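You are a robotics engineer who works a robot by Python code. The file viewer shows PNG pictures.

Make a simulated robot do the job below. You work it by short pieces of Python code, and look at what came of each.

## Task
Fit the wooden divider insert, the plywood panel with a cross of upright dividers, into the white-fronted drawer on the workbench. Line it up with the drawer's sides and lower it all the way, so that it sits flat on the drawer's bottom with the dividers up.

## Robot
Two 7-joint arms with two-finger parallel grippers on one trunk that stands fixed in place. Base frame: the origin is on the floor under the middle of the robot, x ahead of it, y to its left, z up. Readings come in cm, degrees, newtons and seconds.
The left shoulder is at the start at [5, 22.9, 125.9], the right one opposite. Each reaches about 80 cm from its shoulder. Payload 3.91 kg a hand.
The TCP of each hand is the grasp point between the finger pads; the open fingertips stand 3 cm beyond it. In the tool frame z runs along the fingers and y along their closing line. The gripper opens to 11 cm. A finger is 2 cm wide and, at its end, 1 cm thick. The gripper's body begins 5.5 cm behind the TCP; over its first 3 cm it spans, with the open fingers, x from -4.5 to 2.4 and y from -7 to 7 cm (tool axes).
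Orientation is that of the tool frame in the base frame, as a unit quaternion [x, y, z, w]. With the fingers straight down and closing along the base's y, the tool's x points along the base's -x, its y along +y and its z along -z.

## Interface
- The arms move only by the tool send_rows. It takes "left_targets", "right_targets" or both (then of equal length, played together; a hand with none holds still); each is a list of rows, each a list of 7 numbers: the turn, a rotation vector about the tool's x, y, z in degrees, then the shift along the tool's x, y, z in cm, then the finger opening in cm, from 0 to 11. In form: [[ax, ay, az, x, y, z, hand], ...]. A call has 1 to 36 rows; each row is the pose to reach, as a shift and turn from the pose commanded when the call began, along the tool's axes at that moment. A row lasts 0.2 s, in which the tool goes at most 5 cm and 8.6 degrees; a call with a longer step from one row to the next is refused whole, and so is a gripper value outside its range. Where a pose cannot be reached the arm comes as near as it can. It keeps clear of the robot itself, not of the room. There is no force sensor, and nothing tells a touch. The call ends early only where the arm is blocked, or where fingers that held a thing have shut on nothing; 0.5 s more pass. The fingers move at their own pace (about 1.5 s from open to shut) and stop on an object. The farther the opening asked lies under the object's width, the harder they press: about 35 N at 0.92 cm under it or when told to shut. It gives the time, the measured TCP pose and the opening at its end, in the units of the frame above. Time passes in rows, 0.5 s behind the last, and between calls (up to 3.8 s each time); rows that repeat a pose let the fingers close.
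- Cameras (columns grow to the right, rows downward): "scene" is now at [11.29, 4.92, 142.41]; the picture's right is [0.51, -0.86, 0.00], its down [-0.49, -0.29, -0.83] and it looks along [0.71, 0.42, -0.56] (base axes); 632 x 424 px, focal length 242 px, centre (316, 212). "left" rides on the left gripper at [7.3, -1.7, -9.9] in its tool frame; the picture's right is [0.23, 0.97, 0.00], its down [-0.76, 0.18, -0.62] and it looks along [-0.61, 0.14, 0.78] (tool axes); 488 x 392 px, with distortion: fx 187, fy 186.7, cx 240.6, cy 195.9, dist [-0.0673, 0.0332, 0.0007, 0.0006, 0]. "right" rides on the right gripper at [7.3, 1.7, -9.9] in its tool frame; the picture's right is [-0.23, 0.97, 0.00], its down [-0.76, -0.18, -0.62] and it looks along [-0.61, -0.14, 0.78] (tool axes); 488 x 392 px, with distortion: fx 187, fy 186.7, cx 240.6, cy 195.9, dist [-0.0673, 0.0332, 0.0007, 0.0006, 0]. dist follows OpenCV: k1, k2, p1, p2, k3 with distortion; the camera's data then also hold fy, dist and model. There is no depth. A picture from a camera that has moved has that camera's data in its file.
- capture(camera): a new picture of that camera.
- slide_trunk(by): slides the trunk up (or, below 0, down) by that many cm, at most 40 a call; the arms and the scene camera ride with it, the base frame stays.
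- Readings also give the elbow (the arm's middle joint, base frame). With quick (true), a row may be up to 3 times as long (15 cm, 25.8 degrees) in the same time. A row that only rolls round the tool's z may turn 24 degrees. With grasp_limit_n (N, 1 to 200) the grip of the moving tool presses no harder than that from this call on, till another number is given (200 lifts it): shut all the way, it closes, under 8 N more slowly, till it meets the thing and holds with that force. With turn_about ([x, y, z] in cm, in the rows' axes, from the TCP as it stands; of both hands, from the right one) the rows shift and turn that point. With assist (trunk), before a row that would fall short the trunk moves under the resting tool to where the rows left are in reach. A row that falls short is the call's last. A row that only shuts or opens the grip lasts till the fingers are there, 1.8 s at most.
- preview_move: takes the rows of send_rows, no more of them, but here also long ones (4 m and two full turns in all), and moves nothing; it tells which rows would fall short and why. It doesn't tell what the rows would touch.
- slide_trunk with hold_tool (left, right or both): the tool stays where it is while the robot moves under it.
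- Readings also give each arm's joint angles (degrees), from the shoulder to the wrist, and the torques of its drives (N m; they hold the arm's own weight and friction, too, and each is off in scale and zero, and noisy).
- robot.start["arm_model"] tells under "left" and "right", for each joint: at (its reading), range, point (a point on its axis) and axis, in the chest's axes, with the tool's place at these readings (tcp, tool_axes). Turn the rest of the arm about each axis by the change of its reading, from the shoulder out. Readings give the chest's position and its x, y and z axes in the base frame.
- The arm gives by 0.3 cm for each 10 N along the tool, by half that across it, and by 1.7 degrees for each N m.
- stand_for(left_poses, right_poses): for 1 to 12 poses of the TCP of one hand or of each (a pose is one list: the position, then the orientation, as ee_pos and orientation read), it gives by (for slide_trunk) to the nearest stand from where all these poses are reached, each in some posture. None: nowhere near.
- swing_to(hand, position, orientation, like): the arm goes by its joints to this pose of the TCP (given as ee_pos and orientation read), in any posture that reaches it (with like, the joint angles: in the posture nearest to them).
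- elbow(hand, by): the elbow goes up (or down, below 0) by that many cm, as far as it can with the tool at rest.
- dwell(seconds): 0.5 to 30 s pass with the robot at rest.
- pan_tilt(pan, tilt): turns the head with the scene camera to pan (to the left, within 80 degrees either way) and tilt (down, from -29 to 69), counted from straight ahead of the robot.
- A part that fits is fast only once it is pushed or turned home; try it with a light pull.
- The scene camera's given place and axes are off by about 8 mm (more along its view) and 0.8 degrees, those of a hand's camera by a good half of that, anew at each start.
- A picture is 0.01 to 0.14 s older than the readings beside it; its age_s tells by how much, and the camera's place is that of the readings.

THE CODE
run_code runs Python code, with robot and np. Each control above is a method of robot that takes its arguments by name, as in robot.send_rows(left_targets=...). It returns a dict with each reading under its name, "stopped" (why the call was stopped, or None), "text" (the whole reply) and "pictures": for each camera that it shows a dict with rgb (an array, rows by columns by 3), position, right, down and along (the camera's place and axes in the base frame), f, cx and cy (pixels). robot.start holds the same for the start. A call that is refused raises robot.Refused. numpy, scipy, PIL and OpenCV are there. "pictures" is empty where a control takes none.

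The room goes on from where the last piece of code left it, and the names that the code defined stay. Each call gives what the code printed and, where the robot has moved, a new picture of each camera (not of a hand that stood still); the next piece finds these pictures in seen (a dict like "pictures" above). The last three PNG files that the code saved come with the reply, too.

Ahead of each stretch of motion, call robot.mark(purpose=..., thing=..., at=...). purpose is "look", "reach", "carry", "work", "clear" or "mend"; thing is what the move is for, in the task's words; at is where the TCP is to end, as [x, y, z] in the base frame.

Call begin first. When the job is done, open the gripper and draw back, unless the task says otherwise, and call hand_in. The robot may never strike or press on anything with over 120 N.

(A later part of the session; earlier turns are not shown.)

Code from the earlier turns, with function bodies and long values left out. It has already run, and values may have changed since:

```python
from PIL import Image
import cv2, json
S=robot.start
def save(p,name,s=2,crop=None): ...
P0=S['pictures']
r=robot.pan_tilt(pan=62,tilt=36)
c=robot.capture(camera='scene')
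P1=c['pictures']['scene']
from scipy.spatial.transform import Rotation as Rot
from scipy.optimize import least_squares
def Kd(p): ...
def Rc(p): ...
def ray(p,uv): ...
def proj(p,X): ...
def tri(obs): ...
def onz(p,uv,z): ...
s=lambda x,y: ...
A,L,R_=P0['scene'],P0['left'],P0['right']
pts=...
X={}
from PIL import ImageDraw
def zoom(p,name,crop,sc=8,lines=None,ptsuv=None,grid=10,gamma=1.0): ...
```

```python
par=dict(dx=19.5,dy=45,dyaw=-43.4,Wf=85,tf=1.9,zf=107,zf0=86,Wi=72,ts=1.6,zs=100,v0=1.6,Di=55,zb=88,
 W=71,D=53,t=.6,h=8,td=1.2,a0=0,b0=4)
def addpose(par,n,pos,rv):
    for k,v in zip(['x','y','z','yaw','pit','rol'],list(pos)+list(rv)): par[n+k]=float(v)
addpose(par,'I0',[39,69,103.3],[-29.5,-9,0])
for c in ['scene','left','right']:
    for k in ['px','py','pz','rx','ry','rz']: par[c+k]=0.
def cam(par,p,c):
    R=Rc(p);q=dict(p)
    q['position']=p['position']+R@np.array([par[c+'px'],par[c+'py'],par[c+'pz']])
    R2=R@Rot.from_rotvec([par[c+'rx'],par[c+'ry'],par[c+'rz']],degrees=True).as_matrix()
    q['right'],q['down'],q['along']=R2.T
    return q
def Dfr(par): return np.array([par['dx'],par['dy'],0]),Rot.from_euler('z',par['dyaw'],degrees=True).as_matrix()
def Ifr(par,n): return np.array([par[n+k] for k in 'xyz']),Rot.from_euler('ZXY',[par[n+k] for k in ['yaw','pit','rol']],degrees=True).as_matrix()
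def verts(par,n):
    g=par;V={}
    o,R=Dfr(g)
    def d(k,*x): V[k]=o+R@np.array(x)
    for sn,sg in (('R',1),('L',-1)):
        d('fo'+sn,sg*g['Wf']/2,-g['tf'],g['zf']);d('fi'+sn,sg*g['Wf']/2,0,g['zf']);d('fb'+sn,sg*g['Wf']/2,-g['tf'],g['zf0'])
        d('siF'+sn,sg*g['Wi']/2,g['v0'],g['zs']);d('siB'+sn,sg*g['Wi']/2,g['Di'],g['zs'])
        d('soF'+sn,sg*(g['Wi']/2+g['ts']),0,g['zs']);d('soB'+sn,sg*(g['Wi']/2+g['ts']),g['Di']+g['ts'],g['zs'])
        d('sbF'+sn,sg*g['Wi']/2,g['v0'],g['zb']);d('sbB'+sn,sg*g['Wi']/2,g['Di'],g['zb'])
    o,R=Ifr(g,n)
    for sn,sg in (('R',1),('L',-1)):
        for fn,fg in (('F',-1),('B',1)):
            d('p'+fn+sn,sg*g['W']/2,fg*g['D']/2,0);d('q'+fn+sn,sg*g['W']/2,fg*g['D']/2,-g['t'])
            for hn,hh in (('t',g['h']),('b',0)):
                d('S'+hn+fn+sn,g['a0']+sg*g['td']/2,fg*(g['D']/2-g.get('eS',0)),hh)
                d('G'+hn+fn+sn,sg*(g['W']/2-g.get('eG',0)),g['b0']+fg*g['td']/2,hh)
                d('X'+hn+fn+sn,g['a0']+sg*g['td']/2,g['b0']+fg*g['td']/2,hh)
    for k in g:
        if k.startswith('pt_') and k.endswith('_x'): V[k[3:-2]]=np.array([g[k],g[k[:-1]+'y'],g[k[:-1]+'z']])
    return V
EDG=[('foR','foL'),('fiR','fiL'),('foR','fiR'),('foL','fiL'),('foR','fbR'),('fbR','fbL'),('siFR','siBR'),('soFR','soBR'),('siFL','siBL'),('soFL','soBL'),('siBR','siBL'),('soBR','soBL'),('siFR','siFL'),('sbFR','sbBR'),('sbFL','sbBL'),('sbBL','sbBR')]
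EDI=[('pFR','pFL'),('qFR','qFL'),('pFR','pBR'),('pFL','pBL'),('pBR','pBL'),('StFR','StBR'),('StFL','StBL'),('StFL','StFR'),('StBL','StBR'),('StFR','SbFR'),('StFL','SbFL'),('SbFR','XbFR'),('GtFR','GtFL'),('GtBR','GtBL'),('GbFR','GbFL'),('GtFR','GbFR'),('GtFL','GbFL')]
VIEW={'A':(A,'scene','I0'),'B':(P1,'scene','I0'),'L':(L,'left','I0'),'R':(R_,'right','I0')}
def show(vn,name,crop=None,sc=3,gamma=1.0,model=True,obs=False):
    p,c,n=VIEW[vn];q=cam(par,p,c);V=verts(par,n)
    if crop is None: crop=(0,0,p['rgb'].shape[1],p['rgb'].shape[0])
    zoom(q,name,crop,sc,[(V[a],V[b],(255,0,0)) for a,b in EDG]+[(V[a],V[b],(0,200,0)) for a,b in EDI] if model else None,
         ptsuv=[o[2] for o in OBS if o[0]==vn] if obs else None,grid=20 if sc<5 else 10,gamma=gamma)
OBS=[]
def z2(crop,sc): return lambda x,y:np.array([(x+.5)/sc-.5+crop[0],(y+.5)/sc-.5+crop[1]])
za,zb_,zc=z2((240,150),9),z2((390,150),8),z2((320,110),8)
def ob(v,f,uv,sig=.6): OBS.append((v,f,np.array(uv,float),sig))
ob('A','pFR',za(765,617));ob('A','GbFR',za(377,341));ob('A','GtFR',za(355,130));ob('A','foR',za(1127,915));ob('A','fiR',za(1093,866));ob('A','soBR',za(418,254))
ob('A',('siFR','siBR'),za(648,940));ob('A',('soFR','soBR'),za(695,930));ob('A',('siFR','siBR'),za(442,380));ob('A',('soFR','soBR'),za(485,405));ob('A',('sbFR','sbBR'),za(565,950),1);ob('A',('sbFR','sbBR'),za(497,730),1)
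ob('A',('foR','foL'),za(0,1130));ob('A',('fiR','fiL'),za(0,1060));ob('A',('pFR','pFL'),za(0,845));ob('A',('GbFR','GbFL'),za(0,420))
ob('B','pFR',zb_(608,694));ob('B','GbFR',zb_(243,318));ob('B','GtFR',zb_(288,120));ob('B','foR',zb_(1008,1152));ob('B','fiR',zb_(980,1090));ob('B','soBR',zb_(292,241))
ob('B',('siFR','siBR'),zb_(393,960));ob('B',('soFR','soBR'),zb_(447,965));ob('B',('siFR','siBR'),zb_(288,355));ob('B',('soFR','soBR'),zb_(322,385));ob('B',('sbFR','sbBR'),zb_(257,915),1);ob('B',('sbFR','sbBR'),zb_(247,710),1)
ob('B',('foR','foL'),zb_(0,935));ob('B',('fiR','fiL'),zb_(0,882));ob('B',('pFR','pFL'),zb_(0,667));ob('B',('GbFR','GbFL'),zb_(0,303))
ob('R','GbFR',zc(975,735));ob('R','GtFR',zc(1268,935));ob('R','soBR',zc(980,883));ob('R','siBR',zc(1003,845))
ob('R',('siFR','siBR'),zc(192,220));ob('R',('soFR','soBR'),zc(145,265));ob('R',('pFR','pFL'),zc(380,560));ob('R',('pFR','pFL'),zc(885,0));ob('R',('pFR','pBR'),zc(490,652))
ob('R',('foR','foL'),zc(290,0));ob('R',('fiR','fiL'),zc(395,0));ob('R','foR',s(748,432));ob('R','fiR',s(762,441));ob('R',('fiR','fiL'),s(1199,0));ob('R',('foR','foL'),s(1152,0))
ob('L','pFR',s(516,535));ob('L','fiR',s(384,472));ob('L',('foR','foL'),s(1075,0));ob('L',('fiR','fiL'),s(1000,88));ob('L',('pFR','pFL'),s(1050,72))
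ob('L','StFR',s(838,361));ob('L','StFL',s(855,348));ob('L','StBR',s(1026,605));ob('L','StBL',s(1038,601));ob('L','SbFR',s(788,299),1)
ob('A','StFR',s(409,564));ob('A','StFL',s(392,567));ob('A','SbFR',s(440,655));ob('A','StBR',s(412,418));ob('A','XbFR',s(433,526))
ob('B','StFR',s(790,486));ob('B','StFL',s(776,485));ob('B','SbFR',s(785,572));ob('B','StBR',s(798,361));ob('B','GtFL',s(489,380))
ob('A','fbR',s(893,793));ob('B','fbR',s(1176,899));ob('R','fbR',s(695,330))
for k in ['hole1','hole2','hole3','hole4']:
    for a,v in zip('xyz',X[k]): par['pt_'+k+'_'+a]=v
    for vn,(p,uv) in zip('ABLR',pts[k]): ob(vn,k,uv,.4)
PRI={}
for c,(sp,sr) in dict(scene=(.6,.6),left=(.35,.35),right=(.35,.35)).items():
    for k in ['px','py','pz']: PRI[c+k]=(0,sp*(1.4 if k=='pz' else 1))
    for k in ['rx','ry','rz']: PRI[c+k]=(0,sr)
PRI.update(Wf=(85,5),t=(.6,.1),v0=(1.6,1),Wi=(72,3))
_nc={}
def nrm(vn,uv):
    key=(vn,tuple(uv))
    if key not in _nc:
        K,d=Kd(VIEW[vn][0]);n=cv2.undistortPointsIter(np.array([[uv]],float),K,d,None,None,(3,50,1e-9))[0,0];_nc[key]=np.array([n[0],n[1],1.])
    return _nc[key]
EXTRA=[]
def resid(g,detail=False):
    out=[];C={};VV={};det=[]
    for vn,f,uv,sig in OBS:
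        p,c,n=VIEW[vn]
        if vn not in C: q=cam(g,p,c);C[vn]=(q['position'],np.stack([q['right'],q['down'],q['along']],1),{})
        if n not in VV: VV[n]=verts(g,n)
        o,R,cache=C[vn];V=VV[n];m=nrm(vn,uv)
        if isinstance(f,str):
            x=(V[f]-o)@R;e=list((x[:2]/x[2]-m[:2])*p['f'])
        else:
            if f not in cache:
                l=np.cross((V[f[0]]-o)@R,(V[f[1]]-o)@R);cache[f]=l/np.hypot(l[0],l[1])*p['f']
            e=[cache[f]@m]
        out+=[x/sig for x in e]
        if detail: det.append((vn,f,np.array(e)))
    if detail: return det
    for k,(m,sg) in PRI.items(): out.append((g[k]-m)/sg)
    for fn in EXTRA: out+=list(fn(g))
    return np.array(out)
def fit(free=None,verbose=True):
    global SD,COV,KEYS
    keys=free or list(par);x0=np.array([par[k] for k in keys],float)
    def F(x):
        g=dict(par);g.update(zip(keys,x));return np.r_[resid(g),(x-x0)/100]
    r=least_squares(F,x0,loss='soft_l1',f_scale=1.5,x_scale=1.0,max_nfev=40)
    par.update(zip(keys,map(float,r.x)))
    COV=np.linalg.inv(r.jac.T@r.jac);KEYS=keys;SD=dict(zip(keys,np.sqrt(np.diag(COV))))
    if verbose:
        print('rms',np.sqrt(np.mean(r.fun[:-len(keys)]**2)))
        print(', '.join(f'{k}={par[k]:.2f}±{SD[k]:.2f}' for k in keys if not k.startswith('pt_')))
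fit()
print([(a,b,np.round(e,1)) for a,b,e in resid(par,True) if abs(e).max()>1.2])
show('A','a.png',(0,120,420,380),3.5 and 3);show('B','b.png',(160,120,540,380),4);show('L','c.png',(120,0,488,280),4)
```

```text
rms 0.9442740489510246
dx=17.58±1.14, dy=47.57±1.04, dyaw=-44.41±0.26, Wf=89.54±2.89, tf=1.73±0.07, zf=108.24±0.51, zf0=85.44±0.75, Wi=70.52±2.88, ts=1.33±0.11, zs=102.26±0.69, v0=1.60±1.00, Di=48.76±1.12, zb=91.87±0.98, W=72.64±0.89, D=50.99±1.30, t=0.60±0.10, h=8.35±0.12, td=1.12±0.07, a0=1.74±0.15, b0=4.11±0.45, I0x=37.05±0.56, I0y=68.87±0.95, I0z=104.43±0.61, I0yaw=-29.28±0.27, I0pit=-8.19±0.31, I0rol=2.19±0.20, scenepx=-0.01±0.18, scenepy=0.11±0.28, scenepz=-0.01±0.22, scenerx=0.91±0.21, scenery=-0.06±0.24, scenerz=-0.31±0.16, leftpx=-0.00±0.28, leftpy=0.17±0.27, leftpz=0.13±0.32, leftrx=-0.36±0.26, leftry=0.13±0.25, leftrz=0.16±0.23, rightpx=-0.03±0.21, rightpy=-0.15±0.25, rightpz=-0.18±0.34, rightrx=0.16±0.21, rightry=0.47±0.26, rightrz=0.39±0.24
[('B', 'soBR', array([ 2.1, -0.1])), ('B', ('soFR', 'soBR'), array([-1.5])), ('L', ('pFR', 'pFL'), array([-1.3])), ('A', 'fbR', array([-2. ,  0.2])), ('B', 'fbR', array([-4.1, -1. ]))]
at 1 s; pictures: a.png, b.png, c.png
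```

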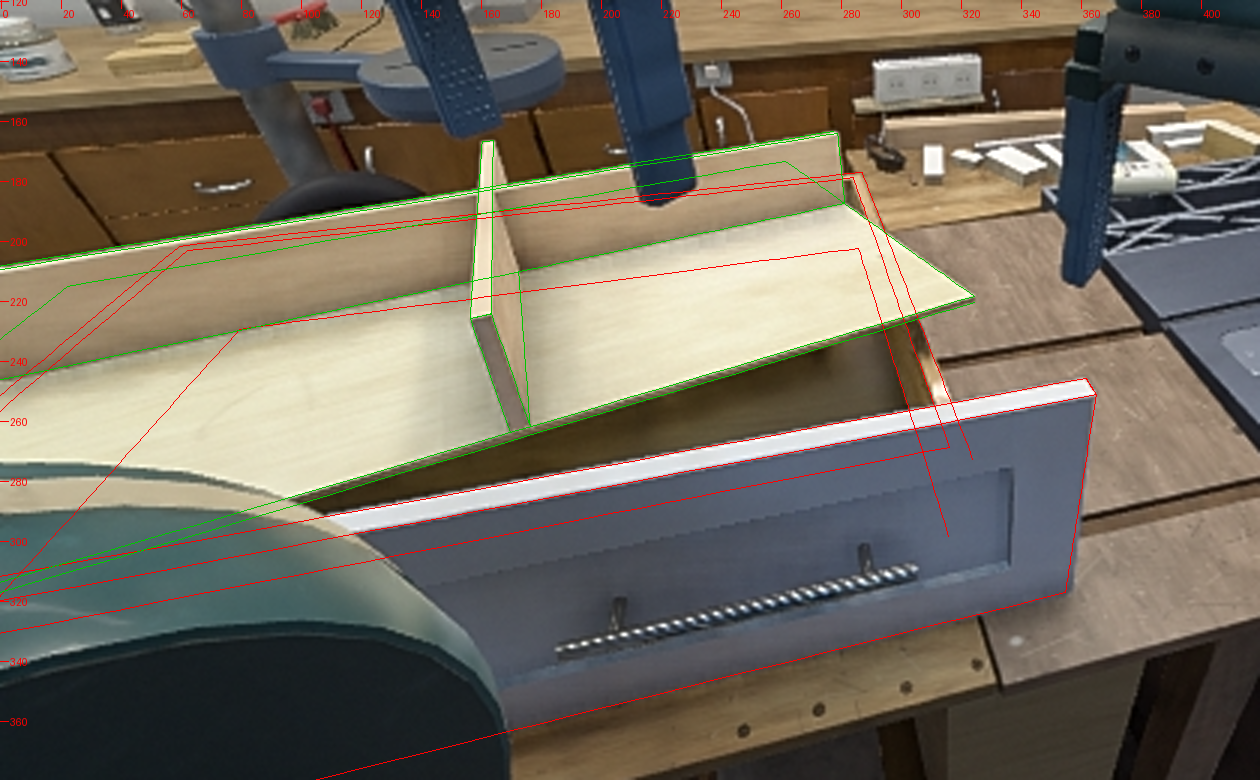

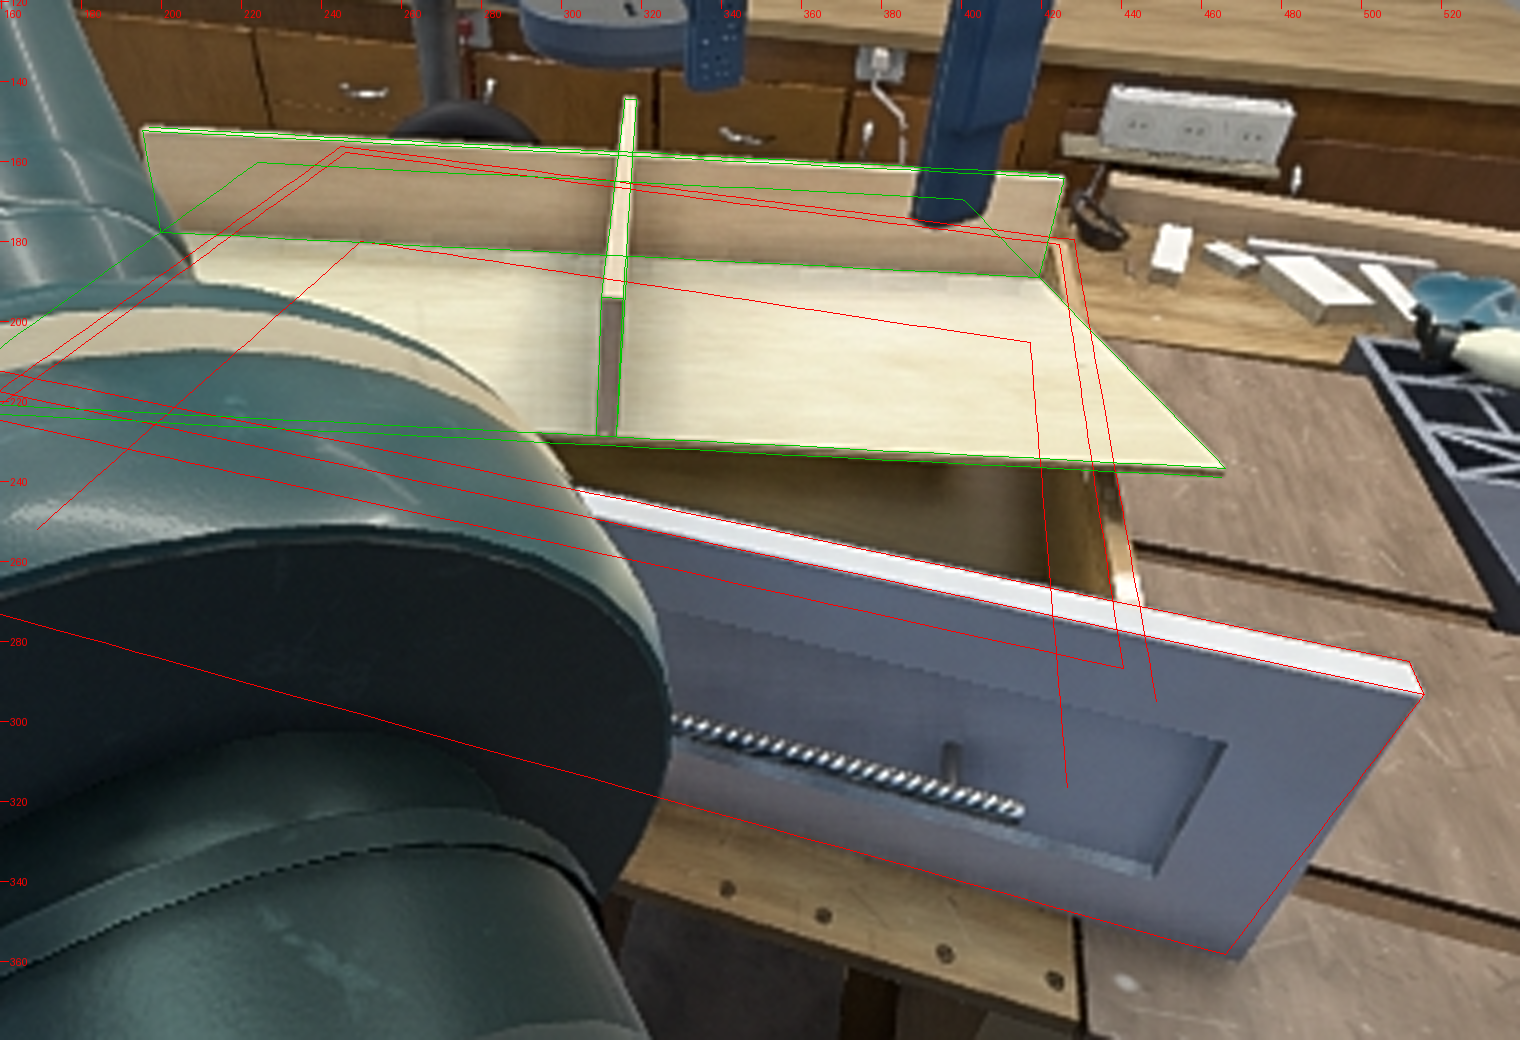

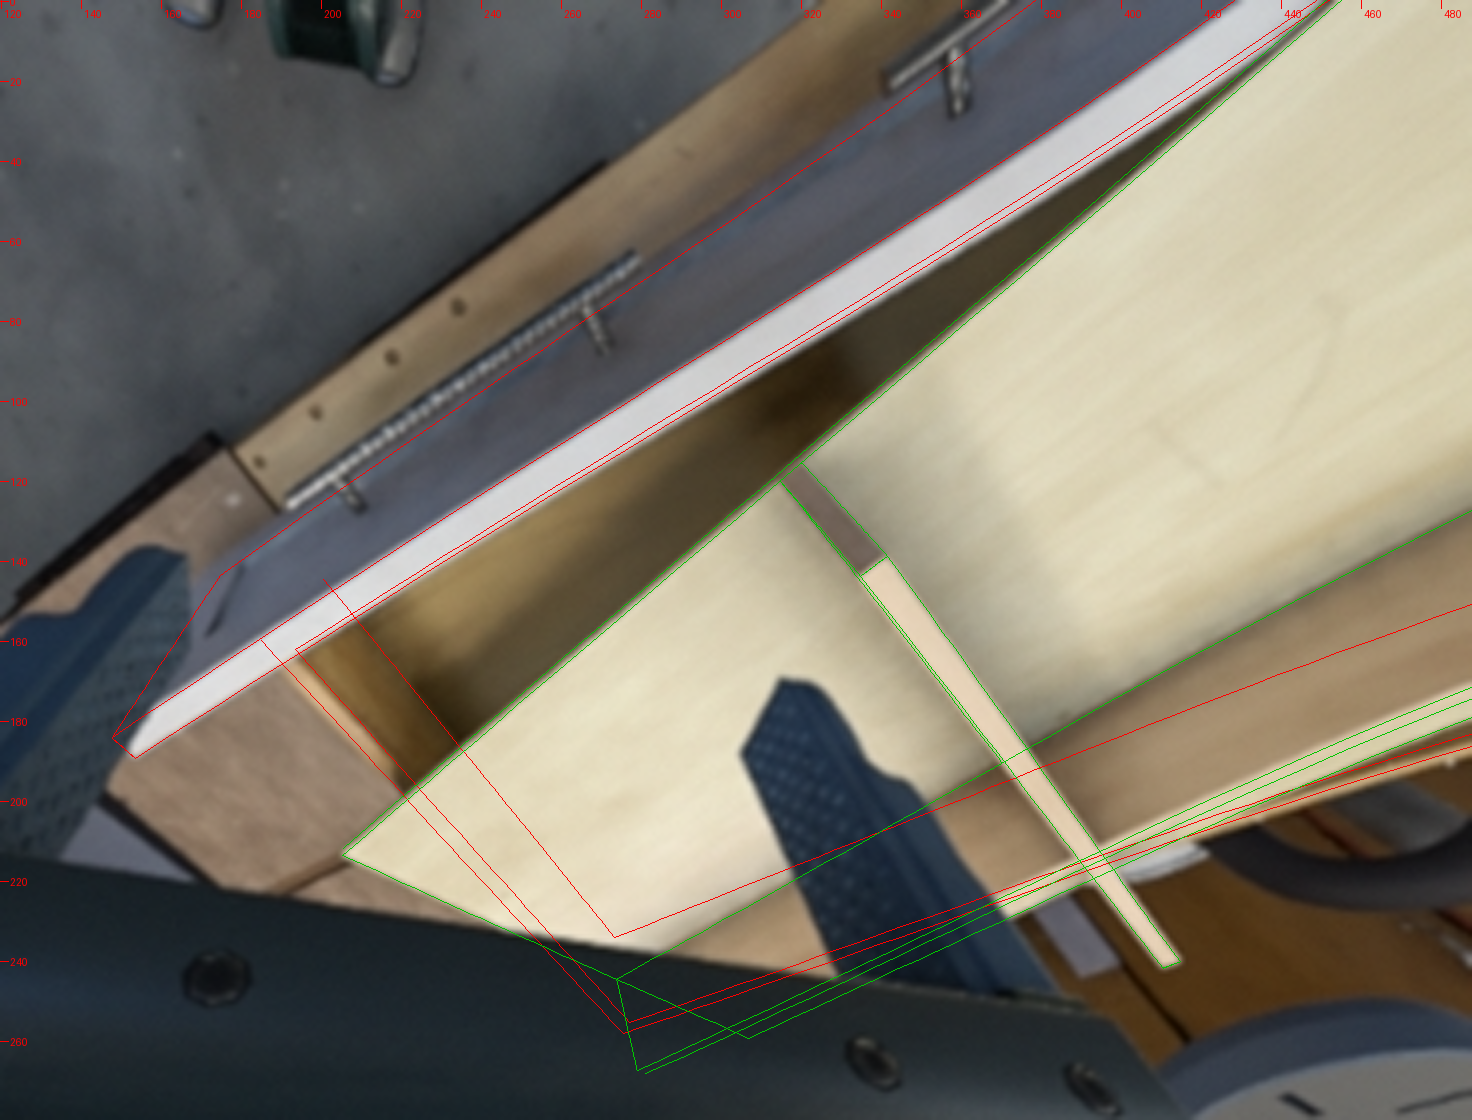

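```python
print('drill table',tri([(P1,s(790,297)),(L,s(1137,705))]))
def tool_R(yaw,lean=0):
    # fingers down, tool -x toward azimuth yaw; lean: fingers point forward
    return Rot.from_euler('z',yaw,degrees=True)*Rot.from_euler('y',-lean,degrees=True)*Rot.from_quat([0,1,0,0])
CMD={h:(np.array(S[h+'_ee_pos'],float),Rot.from_quat(S[h+'_orientation'])) for h in ['left','right']}
OPEN={'left':11.,'right':11.}
def rows_for(h,poses):
    p0,R0=CMD[h]
    return [list(map(float,np.r_[(R0.inv()*R).as_rotvec(degrees=True),R0.inv().apply(p-p0),o])) for p,R,o in poses]
def seg(a,b,n,ease=True):
    out=[]
    for i in range(1,n+1):
        t=i/n; t=(1-np.cos(np.pi*t))/2 if ease else t
        out.append((a[0]+(b[0]-a[0])*t,a[1]*Rot.from_rotvec((a[1].inv()*b[1]).as_rotvec()*t),a[2]+(b[2]-a[2])*t))
    return out
def cur(h): return (*CMD[h],OPEN[h])
def go(left=None,right=None,**kw):
    global LAST
    a={}
    if left: a['left_targets']=rows_for('left',left)
    if right: a['right_targets']=rows_for('right',right)
    r=robot.send_rows(**a,**kw);LAST=r
    for h,ps in (('left',left),('right',right)):
        if ps: CMD[h]=(np.array(ps[-1][0]),ps[-1][1]);OPEN[h]=ps[-1][2]
    print(r['text']);print('stopped',r['stopped']);return r
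o,R=Ifr(par,'I0');G=o+R@[par['a0'],.8,4.8];print(G)
w1=(np.array([33,50.5,133.]),tool_R(52),4.5)
w2=(G+[0,0,13],tool_R(60.7),4.5);w3=(G,tool_R(60.7),4.5)
w4=(np.array([37,65,116.]),tool_R(45.6,8),0);w5=(np.array([37,65,92.]),tool_R(45.6,8),0)
print(robot.preview_move(left_targets=rows_for('left',[w1,w2,w3,w4,w5]))['text'])
```

```text
drill table (array([ 76.37, 139.32, 103.21]), [array([-1.1, -0.3]), array([-2.4,  0. ])])
[ 39.45  69.21 109.  ]
every row is in reach
at 1 s; pictures: scene
```

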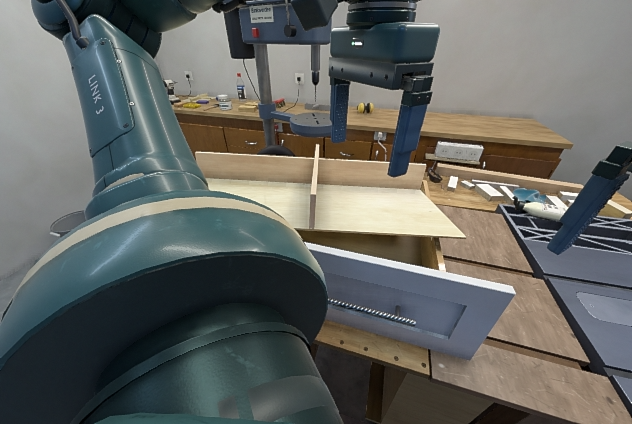

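```python
robot.mark(purpose='reach',thing='wooden divider insert',at=[float(x) for x in G])
r=go(left=seg(cur('left'),w1,10))
```

```text
t: 3.9
left_ee_pos: [33.01, 50.45, 132.94]
left_orientation: [-0.442, 0.897, -0.001, 0.0]
left_opening: 4.38
left_joint angles: [9.5, 125.7, 1.7, 86.7, -54.5, 102.7, -129.3]
left_joint torques: [4.4, 9.86, 5.25, -2.96, 0.12, -0.04, -0.04]
left_elbow: [3.86, 47.87, 144.09]
right_ee_pos: [34.72, 6.3, 129.49]
right_orientation: [0.001, 1.0, 0.0, 0.0]
right_opening: 11.02
right_joint angles: [114.4, 2.3, -74.7, 85.8, 114.2, -106.6, 90.5]
right_joint torques: [9.33, 2.24, 4.66, -2.37, -0.14, -0.05, 0.03]
right_elbow: [33.05, -22.35, 139.04]
left joints allow a turn about the tool's z of: [50.0, -310.0]
trunk travel left (down, up): [-47.9, 2.4]
chest position: [-0.07, 0.03, 125.94]
chest axes: [[1.0, 0.0, 0.0001], [0.0, 1.0, 0.0001], [-0.0001, -0.0001, 1.0]]
head pan, tilt: [61.9, 36.0]
stopped None
at 4 s; pictures: scene, left
```

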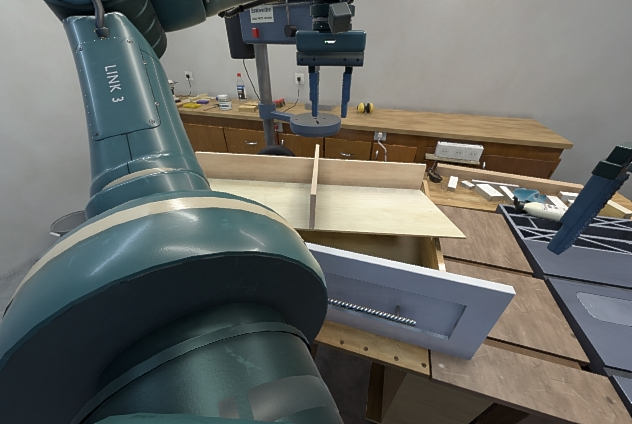

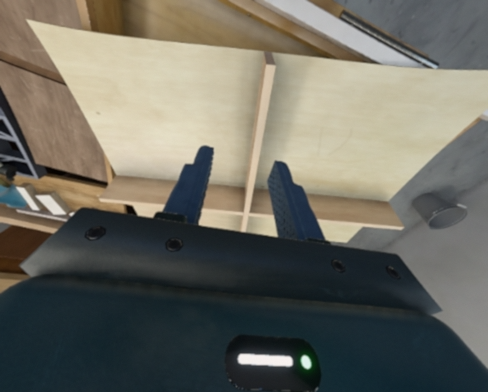

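```python
def avg(c,n=6):
    ps=[robot.capture(camera=c)['pictures'][c] for _ in range(n)]
    q=dict(ps[-1]);q['f32']=np.mean([p['rgb'].astype(np.float32) for p in ps],0);q['rgb']=np.round(q['f32']).astype(np.uint8);return q
VIEW['L2']=(avg('left'),'left','I0');VIEW['B2']=(avg('scene'),'scene','I0');VIEW['R2']=(avg('right'),'right','I0')
show('L2','a.png',(0,0,488,270),3);show('L2','b.png',(200,0,488,170),5,model=False);show('L2','c.png',(0,0,250,220),5,model=False)
```

```text
at 4 s; pictures: a.png, b.png, c.png
```

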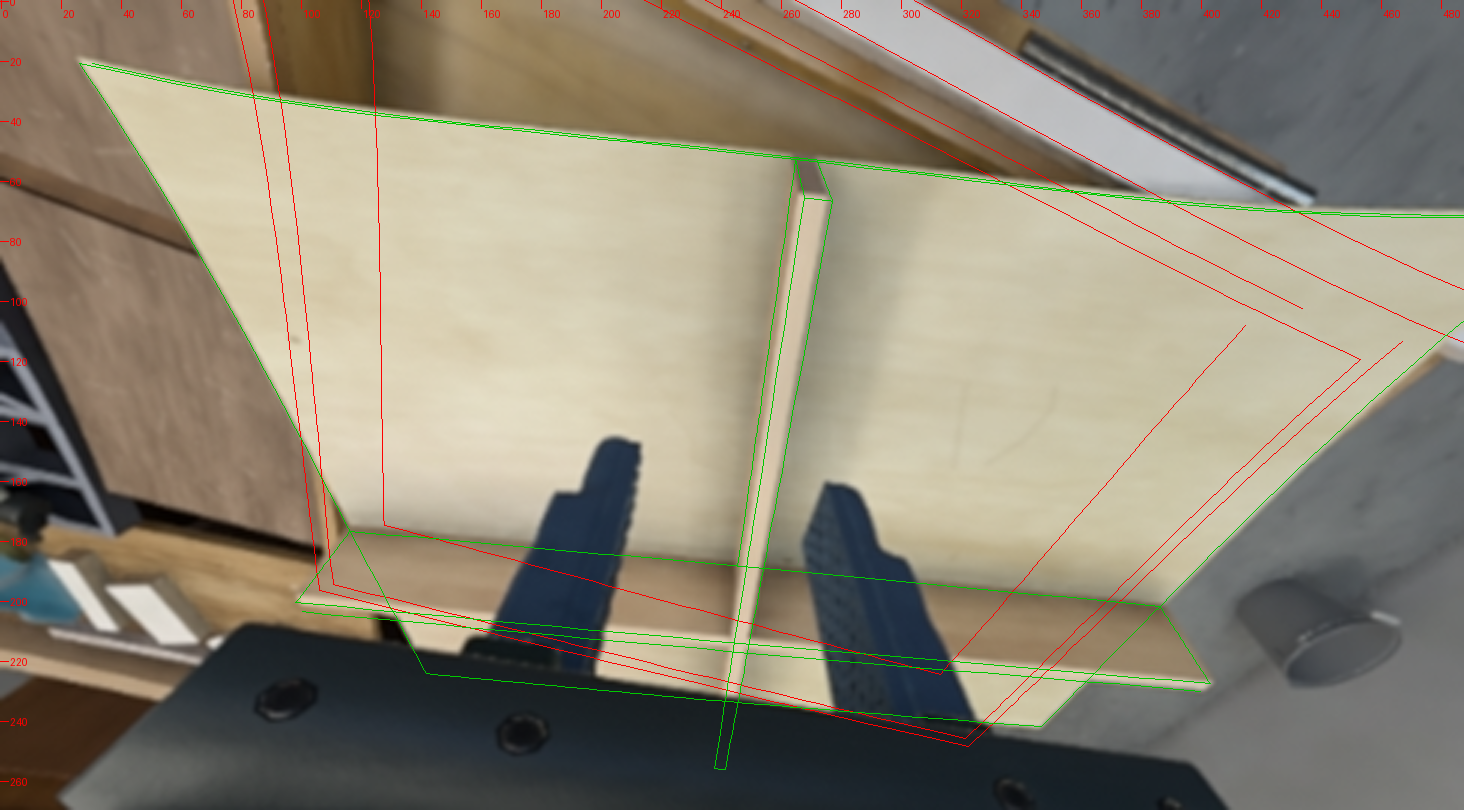

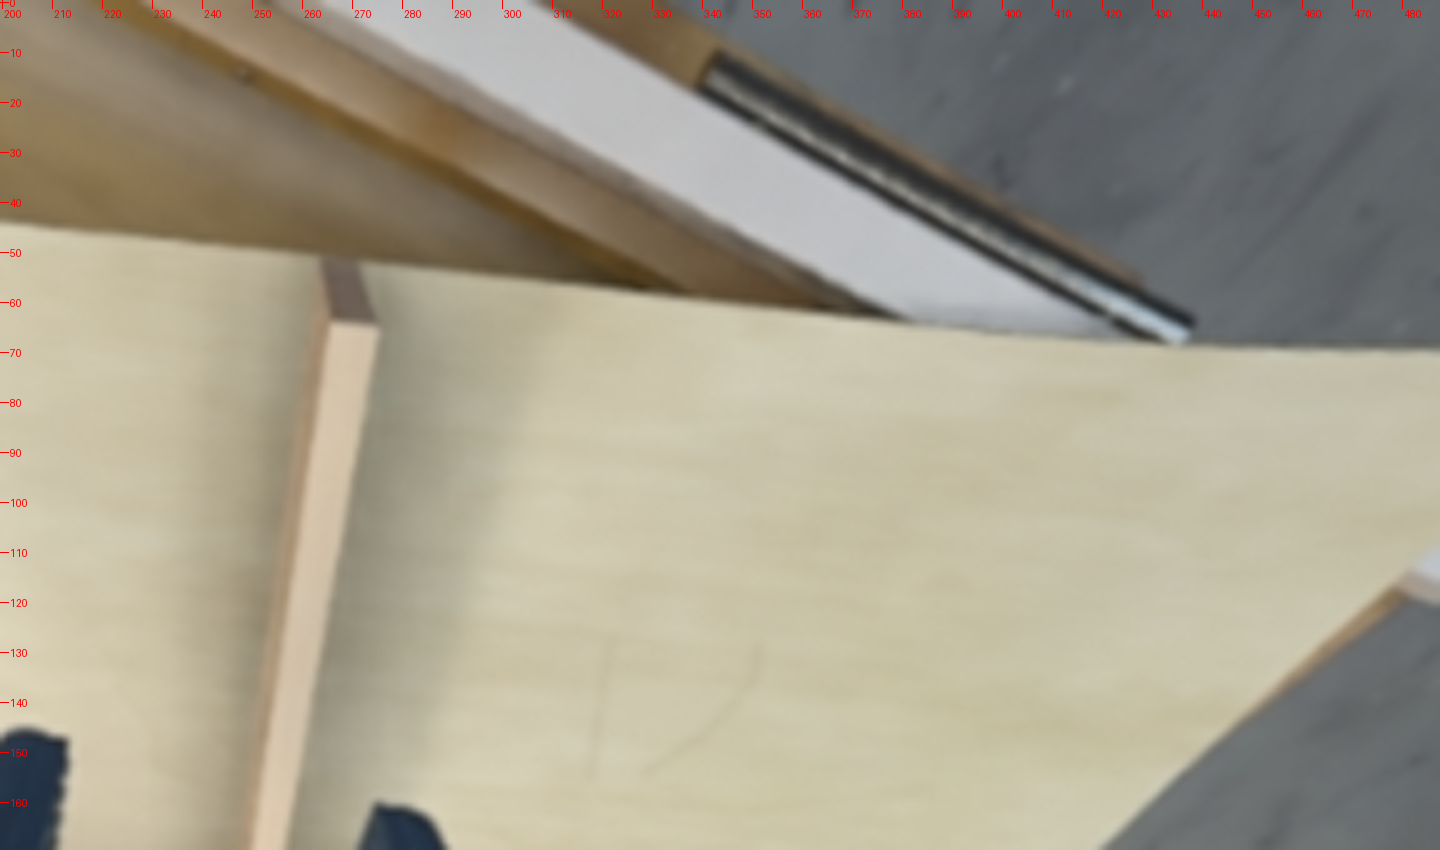

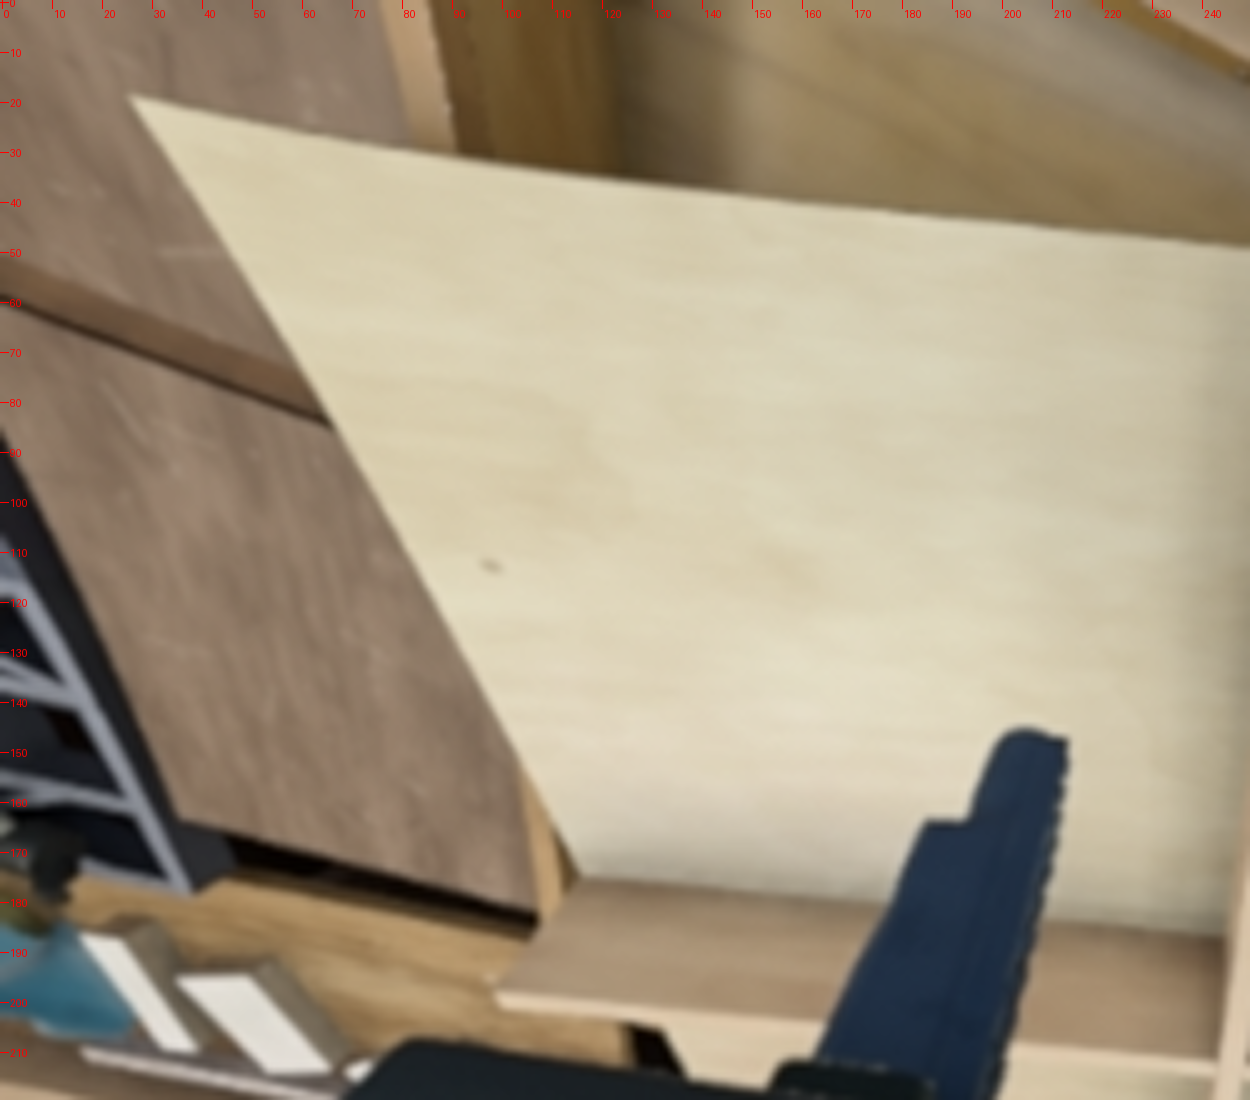

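```python
from scipy.ndimage import map_coordinates, gaussian_filter1d
par.update(dpit=0.,drol=0.);PRI.update(dpit=(0,2),drol=(0,.5))
def Dfr(g):
    R=Rot.from_euler('ZXY',[g['dyaw'],g['dpit'],g['drol']],degrees=True).as_matrix()
    return np.array([g['dx'],g['dy'],100])-R@[0,0,100],R
def edgepts(vn,a,b,w=1.6,step=4):
    p=VIEW[vn][0];im=p.get('f32',p['rgb']).astype(np.float32);K,d=Kd(p)
    na,nb=nrm(vn,np.array(a,float)),nrm(vn,np.array(b,float))
    n=max(2,int(np.linalg.norm(np.array(a)-b)/step)+1)
    pr=lambda Q:cv2.projectPoints(Q,np.zeros(3),np.zeros(3),K,d)[0][:,0]
    Q=np.linspace(na,nb,n);U=pr(Q);T=pr(Q+(nb-na)*1e-3)-U;T/=np.linalg.norm(T,axis=1)[:,None];N=T[:,::-1]*[1,-1]
    ss=np.arange(-w-2,w+2.01,.1);out=[]
    for u,t,nn in zip(U,T,N):
        P=u[None,None]+ss[:,None,None]*nn+np.linspace(-2,2,5)[None,:,None]*t
        pf=np.stack([map_coordinates(im[...,c],[P[...,1],P[...,0]],order=1,mode='nearest').mean(1) for c in range(3)],1)
        g=np.linalg.norm(gaussian_filter1d(pf,5,axis=0,order=1),axis=1)
        m=np.abs(ss)<=w;i=np.argmax(np.where(m,g,0))
        if abs(ss[i])<w-.05: out.append(u+ss[i]*nn)
    return out
def eob(vn,f,a,b,w=1.6,sig=.35,k=4):
    U=edgepts(vn,a,b,w)
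    if len(U)<2: print('no edge',vn,f);return
    p=VIEW[vn][0];K,d=Kd(p)
    Nn=np.array([nrm(vn,u)[:2] for u in U])*p['f'];ok=np.ones(len(Nn),bool)
    for it in range(4):
        c=Nn[ok].mean(0);t=np.linalg.svd(Nn[ok]-c)[2][0];e=(Nn-c)@[t[1],-t[0]];ok=np.abs(e)<max(.3,2*np.std(e[ok]))
    l=(Nn[ok]-c)@t;span=l.max()-l.min();kk=1 if span<10 else 2 if span<60 else 3
    for x in ([0] if kk==1 else np.linspace(l.min(),l.max(),kk)*.8):
        q=(c+x*t)/p['f'];uv=cv2.projectPoints(np.array([[q[0],q[1],1.]]),np.zeros(3),np.zeros(3),K,d)[0][0,0];ob(vn,f,uv,sig)
    if np.std(e[ok])>.3: print('rough',vn,f,np.std(e[ok]).round(2))
OBS[:]=[(v,f,uv,max(sg,1.0) if not str(f).startswith('hole') else .6) for v,f,uv,sg in OBS if isinstance(f,str)]
b5,c5,a3=z2((200,0),5),z2((0,0),5),z2((0,0),3)
E=lambda s_:tuple(s_.split('-'))
def eobs(vn,z,lst,**kw):
    for f,a,b in lst: eob(vn,E(f),z(*a),z(*b),**kw)
eobs('L2',c5,[('pFR-pFL',(160,102),(1230,246)),('pFR-pBR',(145,125),(510,745)),('soFR-soBR',(383,10),(408,135)),('siFR-siBR',(435,10),(455,140)),('soFR-soBR',(523,800),(537,900)),('siFR-siBR',(556,850),(560,880)),('GbFR-GbFL',(600,877),(860,900)),('GtFR-GtFL',(520,992),(810,1021)),('GtBR-GtBL',(510,1006),(650,1022)),('pFR-pBR',(668,1040),(684,1072))])
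eobs('L2',c5,[('sbFR-sbBR',(610,10),(618,160))],w=3,sig=1.5)
eobs('L2',b5,[('pFR-pFL',(400,267),(880,316)),('pFR-pFL',(1220,346),(1430,349)),('foR-foL',(545,10),(1110,328)),('fiR-fiL',(345,10),(890,312)),('siFR-siFL',(150,10),(670,287)),('StFL-StBL',(377,340),(290,840)),('StFR-StBR',(328,335),(252,840)),('pFL-pBL',(1110,840),(1230,728)),('soFL-soBL',(1290,685),(1390,605)),('StFL-StFR',(338,322),(368,324))])
eobs('L2',b5,[('soFR-soFL',(290,14),(780,282)),('sbFR-sbFL',(110,10),(560,255))],sig=.7,w=2)
eobs('L2',a3,[('pFL-pBL',(1170,595),(1290,480)),('pFL-pBL',(1048,720),(1080,690)),('pBR-pBL',(985,721),(1035,726)),('GbFR-GbFL',(940,582),(1150,602)),('GtFR-GtFL',(960,658),(1195,680)),('GtBR-GtBL',(1100,681),(1200,690)),('GtFL-GbFL',(1170,615),(1207,675))])
eobs('L2',c5,[('GtFR-GbFR',(505,975),(535,935))],sig=.7)
eobs('A',za,[('pFR-pFL',(10,842),(740,624)),('pFR-pBR',(395,352),(750,605)),('GbFR-GbFL',(10,418),(360,344)),('GtFR-GbFR',(357,150),(366,240)),('foR-foL',(10,1128),(1110,918)),('fiR-fiL',(10,1058),(1075,869)),('foR-fiR',(1100,876),(1120,903)),('siFR-siBR',(603,825),(645,930)),('soFR-soBR',(648,805),(692,925)),('siFR-siBR',(398,280),(438,370)),('soFR-soBR',(430,275),(482,398))])
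eobs('B2',zb_,[('pFR-pFL',(10,667),(580,692)),('pFR-pBR',(260,335),(590,675)),('GbFR-GbFL',(10,303),(230,317)),('GtFR-GbFR',(285,135),(264,225)),('foR-foL',(10,937),(990,1148)),('fiR-fiL',(10,884),(965,1087)),('foR-fiR',(986,1102),(1003,1140)),('siFR-siBR',(368,820),(391,950)),('soFR-soBR',(395,730),(445,960)),('siFR-siBR',(270,270),(285,340)),('qFR-qFL',(410,701),(595,710))])
eobs('R2',zc,[('pFR-pFL',(400,540),(875,10)),('pFR-pBR',(500,653),(950,732)),('GbFR-GbFL',(1000,722),(1335,500)),('GtFR-GbFR',(1140,850),(1255,930)),('siFR-siBR',(205,230),(370,358)),('soFR-soBR',(160,280),(330,410)),('siFR-siBR',(850,730),(985,832)),('soFR-soBR',(790,745),(965,873)),('soBR-soBL',(1000,875),(1045,853)),('siBR-siBL',(1020,836),(1060,817))])
eobs('R2',s,[('foR-foL',(820,352),(1145,6)),('fiR-fiL',(870,338),(1193,6)),('foR-fbR',(700,340),(743,422)),('fbR-fbL',(702,320),(736,270))])
eobs('A',s,[('foR-foL',(305,741),(600,686)),('fiR-fiL',(290,727),(600,671)),('pFR-pFL',(270,711),(600,610)),('foR-fbR',(909,645),(895,785)),('fbR-fbL',(440,904),(810,813)),('GtBR-GtBL',(10,521),(390,459)),('GbFR-GbFL',(10,617),(385,537)),('StFL-StBL',(393,555),(401,430))])
eobs('B2',s,[('foR-foL',(785,625),(970,665)),('fiR-fiL',(775,608),(970,650)),('pFR-pFL',(800,574),(970,583)),('foR-fbR',(1280,744),(1183,889)),('fbR-fbL',(825,804),(1070,870)),('GtBR-GtBL',(500,379),(775,393)),('GtBR-GtBL',(810,395),(1055,408)),('GtFL-GbFL',(489,386),(493,410))])
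l4=z2((120,0),4)
eobs('L',l4,[('foR-foL',(180,695),(1220,8)),('fiR-fiL',(150,748),(1190,88)),('pFR-pFL',(360,840),(770,487)),('pFR-pFL',(815,450),(1230,98)),('pFR-pBR',(360,862),(490,920)),('StFR-StBR',(865,585),(1150,955)),('StFL-StBL',(893,568),(1175,950)),('StBL-StBR',(1163,968),(1178,962)),('soFR-soBR',(285,678),(390,795)),('siFR-siBR',(305,665),(395,762)),('GbFR-GbFL',(1050,735),(1460,517)),('soBR-soBL',(1290,812),(1440,766))])
fit()
print([(a,b,np.round(e,1)) for a,b,e in resid(par,True) if abs(e).max()>.8])
show('L2','a.png',(0,0,488,270),3,obs=True);show('B2','b.png',(160,120,540,380),4,obs=True);show('L','c.png',(120,0,488,280),4,obs=True)
```

```text
rough L2 ('sbFR', 'sbBR') 0.6
rough R2 ('siFR', 'siBR') 0.52
rms 0.6007306854968538
dx=16.83±0.07, dy=48.01±0.07, dyaw=-44.63±0.12, Wf=91.09±0.23, tf=1.88±0.02, zf=108.16±0.32, zf0=87.16±0.34, Wi=72.27±0.25, ts=1.36±0.03, zs=103.01±0.33, v0=1.30±0.03, Di=52.73±0.34, zb=93.60±0.52, W=72.56±0.20, D=51.36±0.24, t=0.08±0.08, h=8.31±0.04, td=1.19±0.03, a0=1.73±0.06, b0=3.65±0.09, I0x=37.18±0.10, I0y=68.88±0.12, I0z=104.12±0.33, I0yaw=-29.20±0.12, I0pit=-8.67±0.10, I0rol=2.46±0.08, scenepx=0.09±0.11, scenepy=-0.32±0.26, scenepz=0.31±0.18, scenerx=0.29±0.09, scenery=-0.07±0.10, scenerz=-0.27±0.07, leftpx=0.21±0.08, leftpy=0.26±0.19, leftpz=0.47±0.25, leftrx=-0.18±0.09, leftry=-0.05±0.10, leftrz=0.04±0.09, rightpx=0.44±0.13, rightpy=-0.05±0.20, rightpz=0.02±0.28, rightrx=0.28±0.15, rightry=0.01±0.14, rightrz=0.11±0.13, dpit=-3.52±0.16, drol=0.13±0.10
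[('B', 'pFR', array([0.9, 0.7])), ('B', 'GtFR', array([ 0.8, -0.1])), ('R', 'GtFR', array([-0.8,  0.1])), ('R', 'foR', array([-1.2, -0.2])), ('L', 'pFR', array([-1.6, -0.5])), ('L', 'StFR', array([-1.3, -0.4])), ('L', 'StFL', array([-0.8, -0.6])), ('L', 'SbFR', array([-1. ,  0.3])), ('B', 'GtFL', array([-0.9,  0. ])), ('B', 'fbR', array([-0.8,  0.6])), ('R', 'fbR', array([-1.5, -0.1])), ('R2', ('siFR', 'siBR'), array([-1.1])), ('B2', ('GtFL', 'GbFL'), array([-0.9]))]
at 4 s; pictures: a.png, b.png, c.png
```

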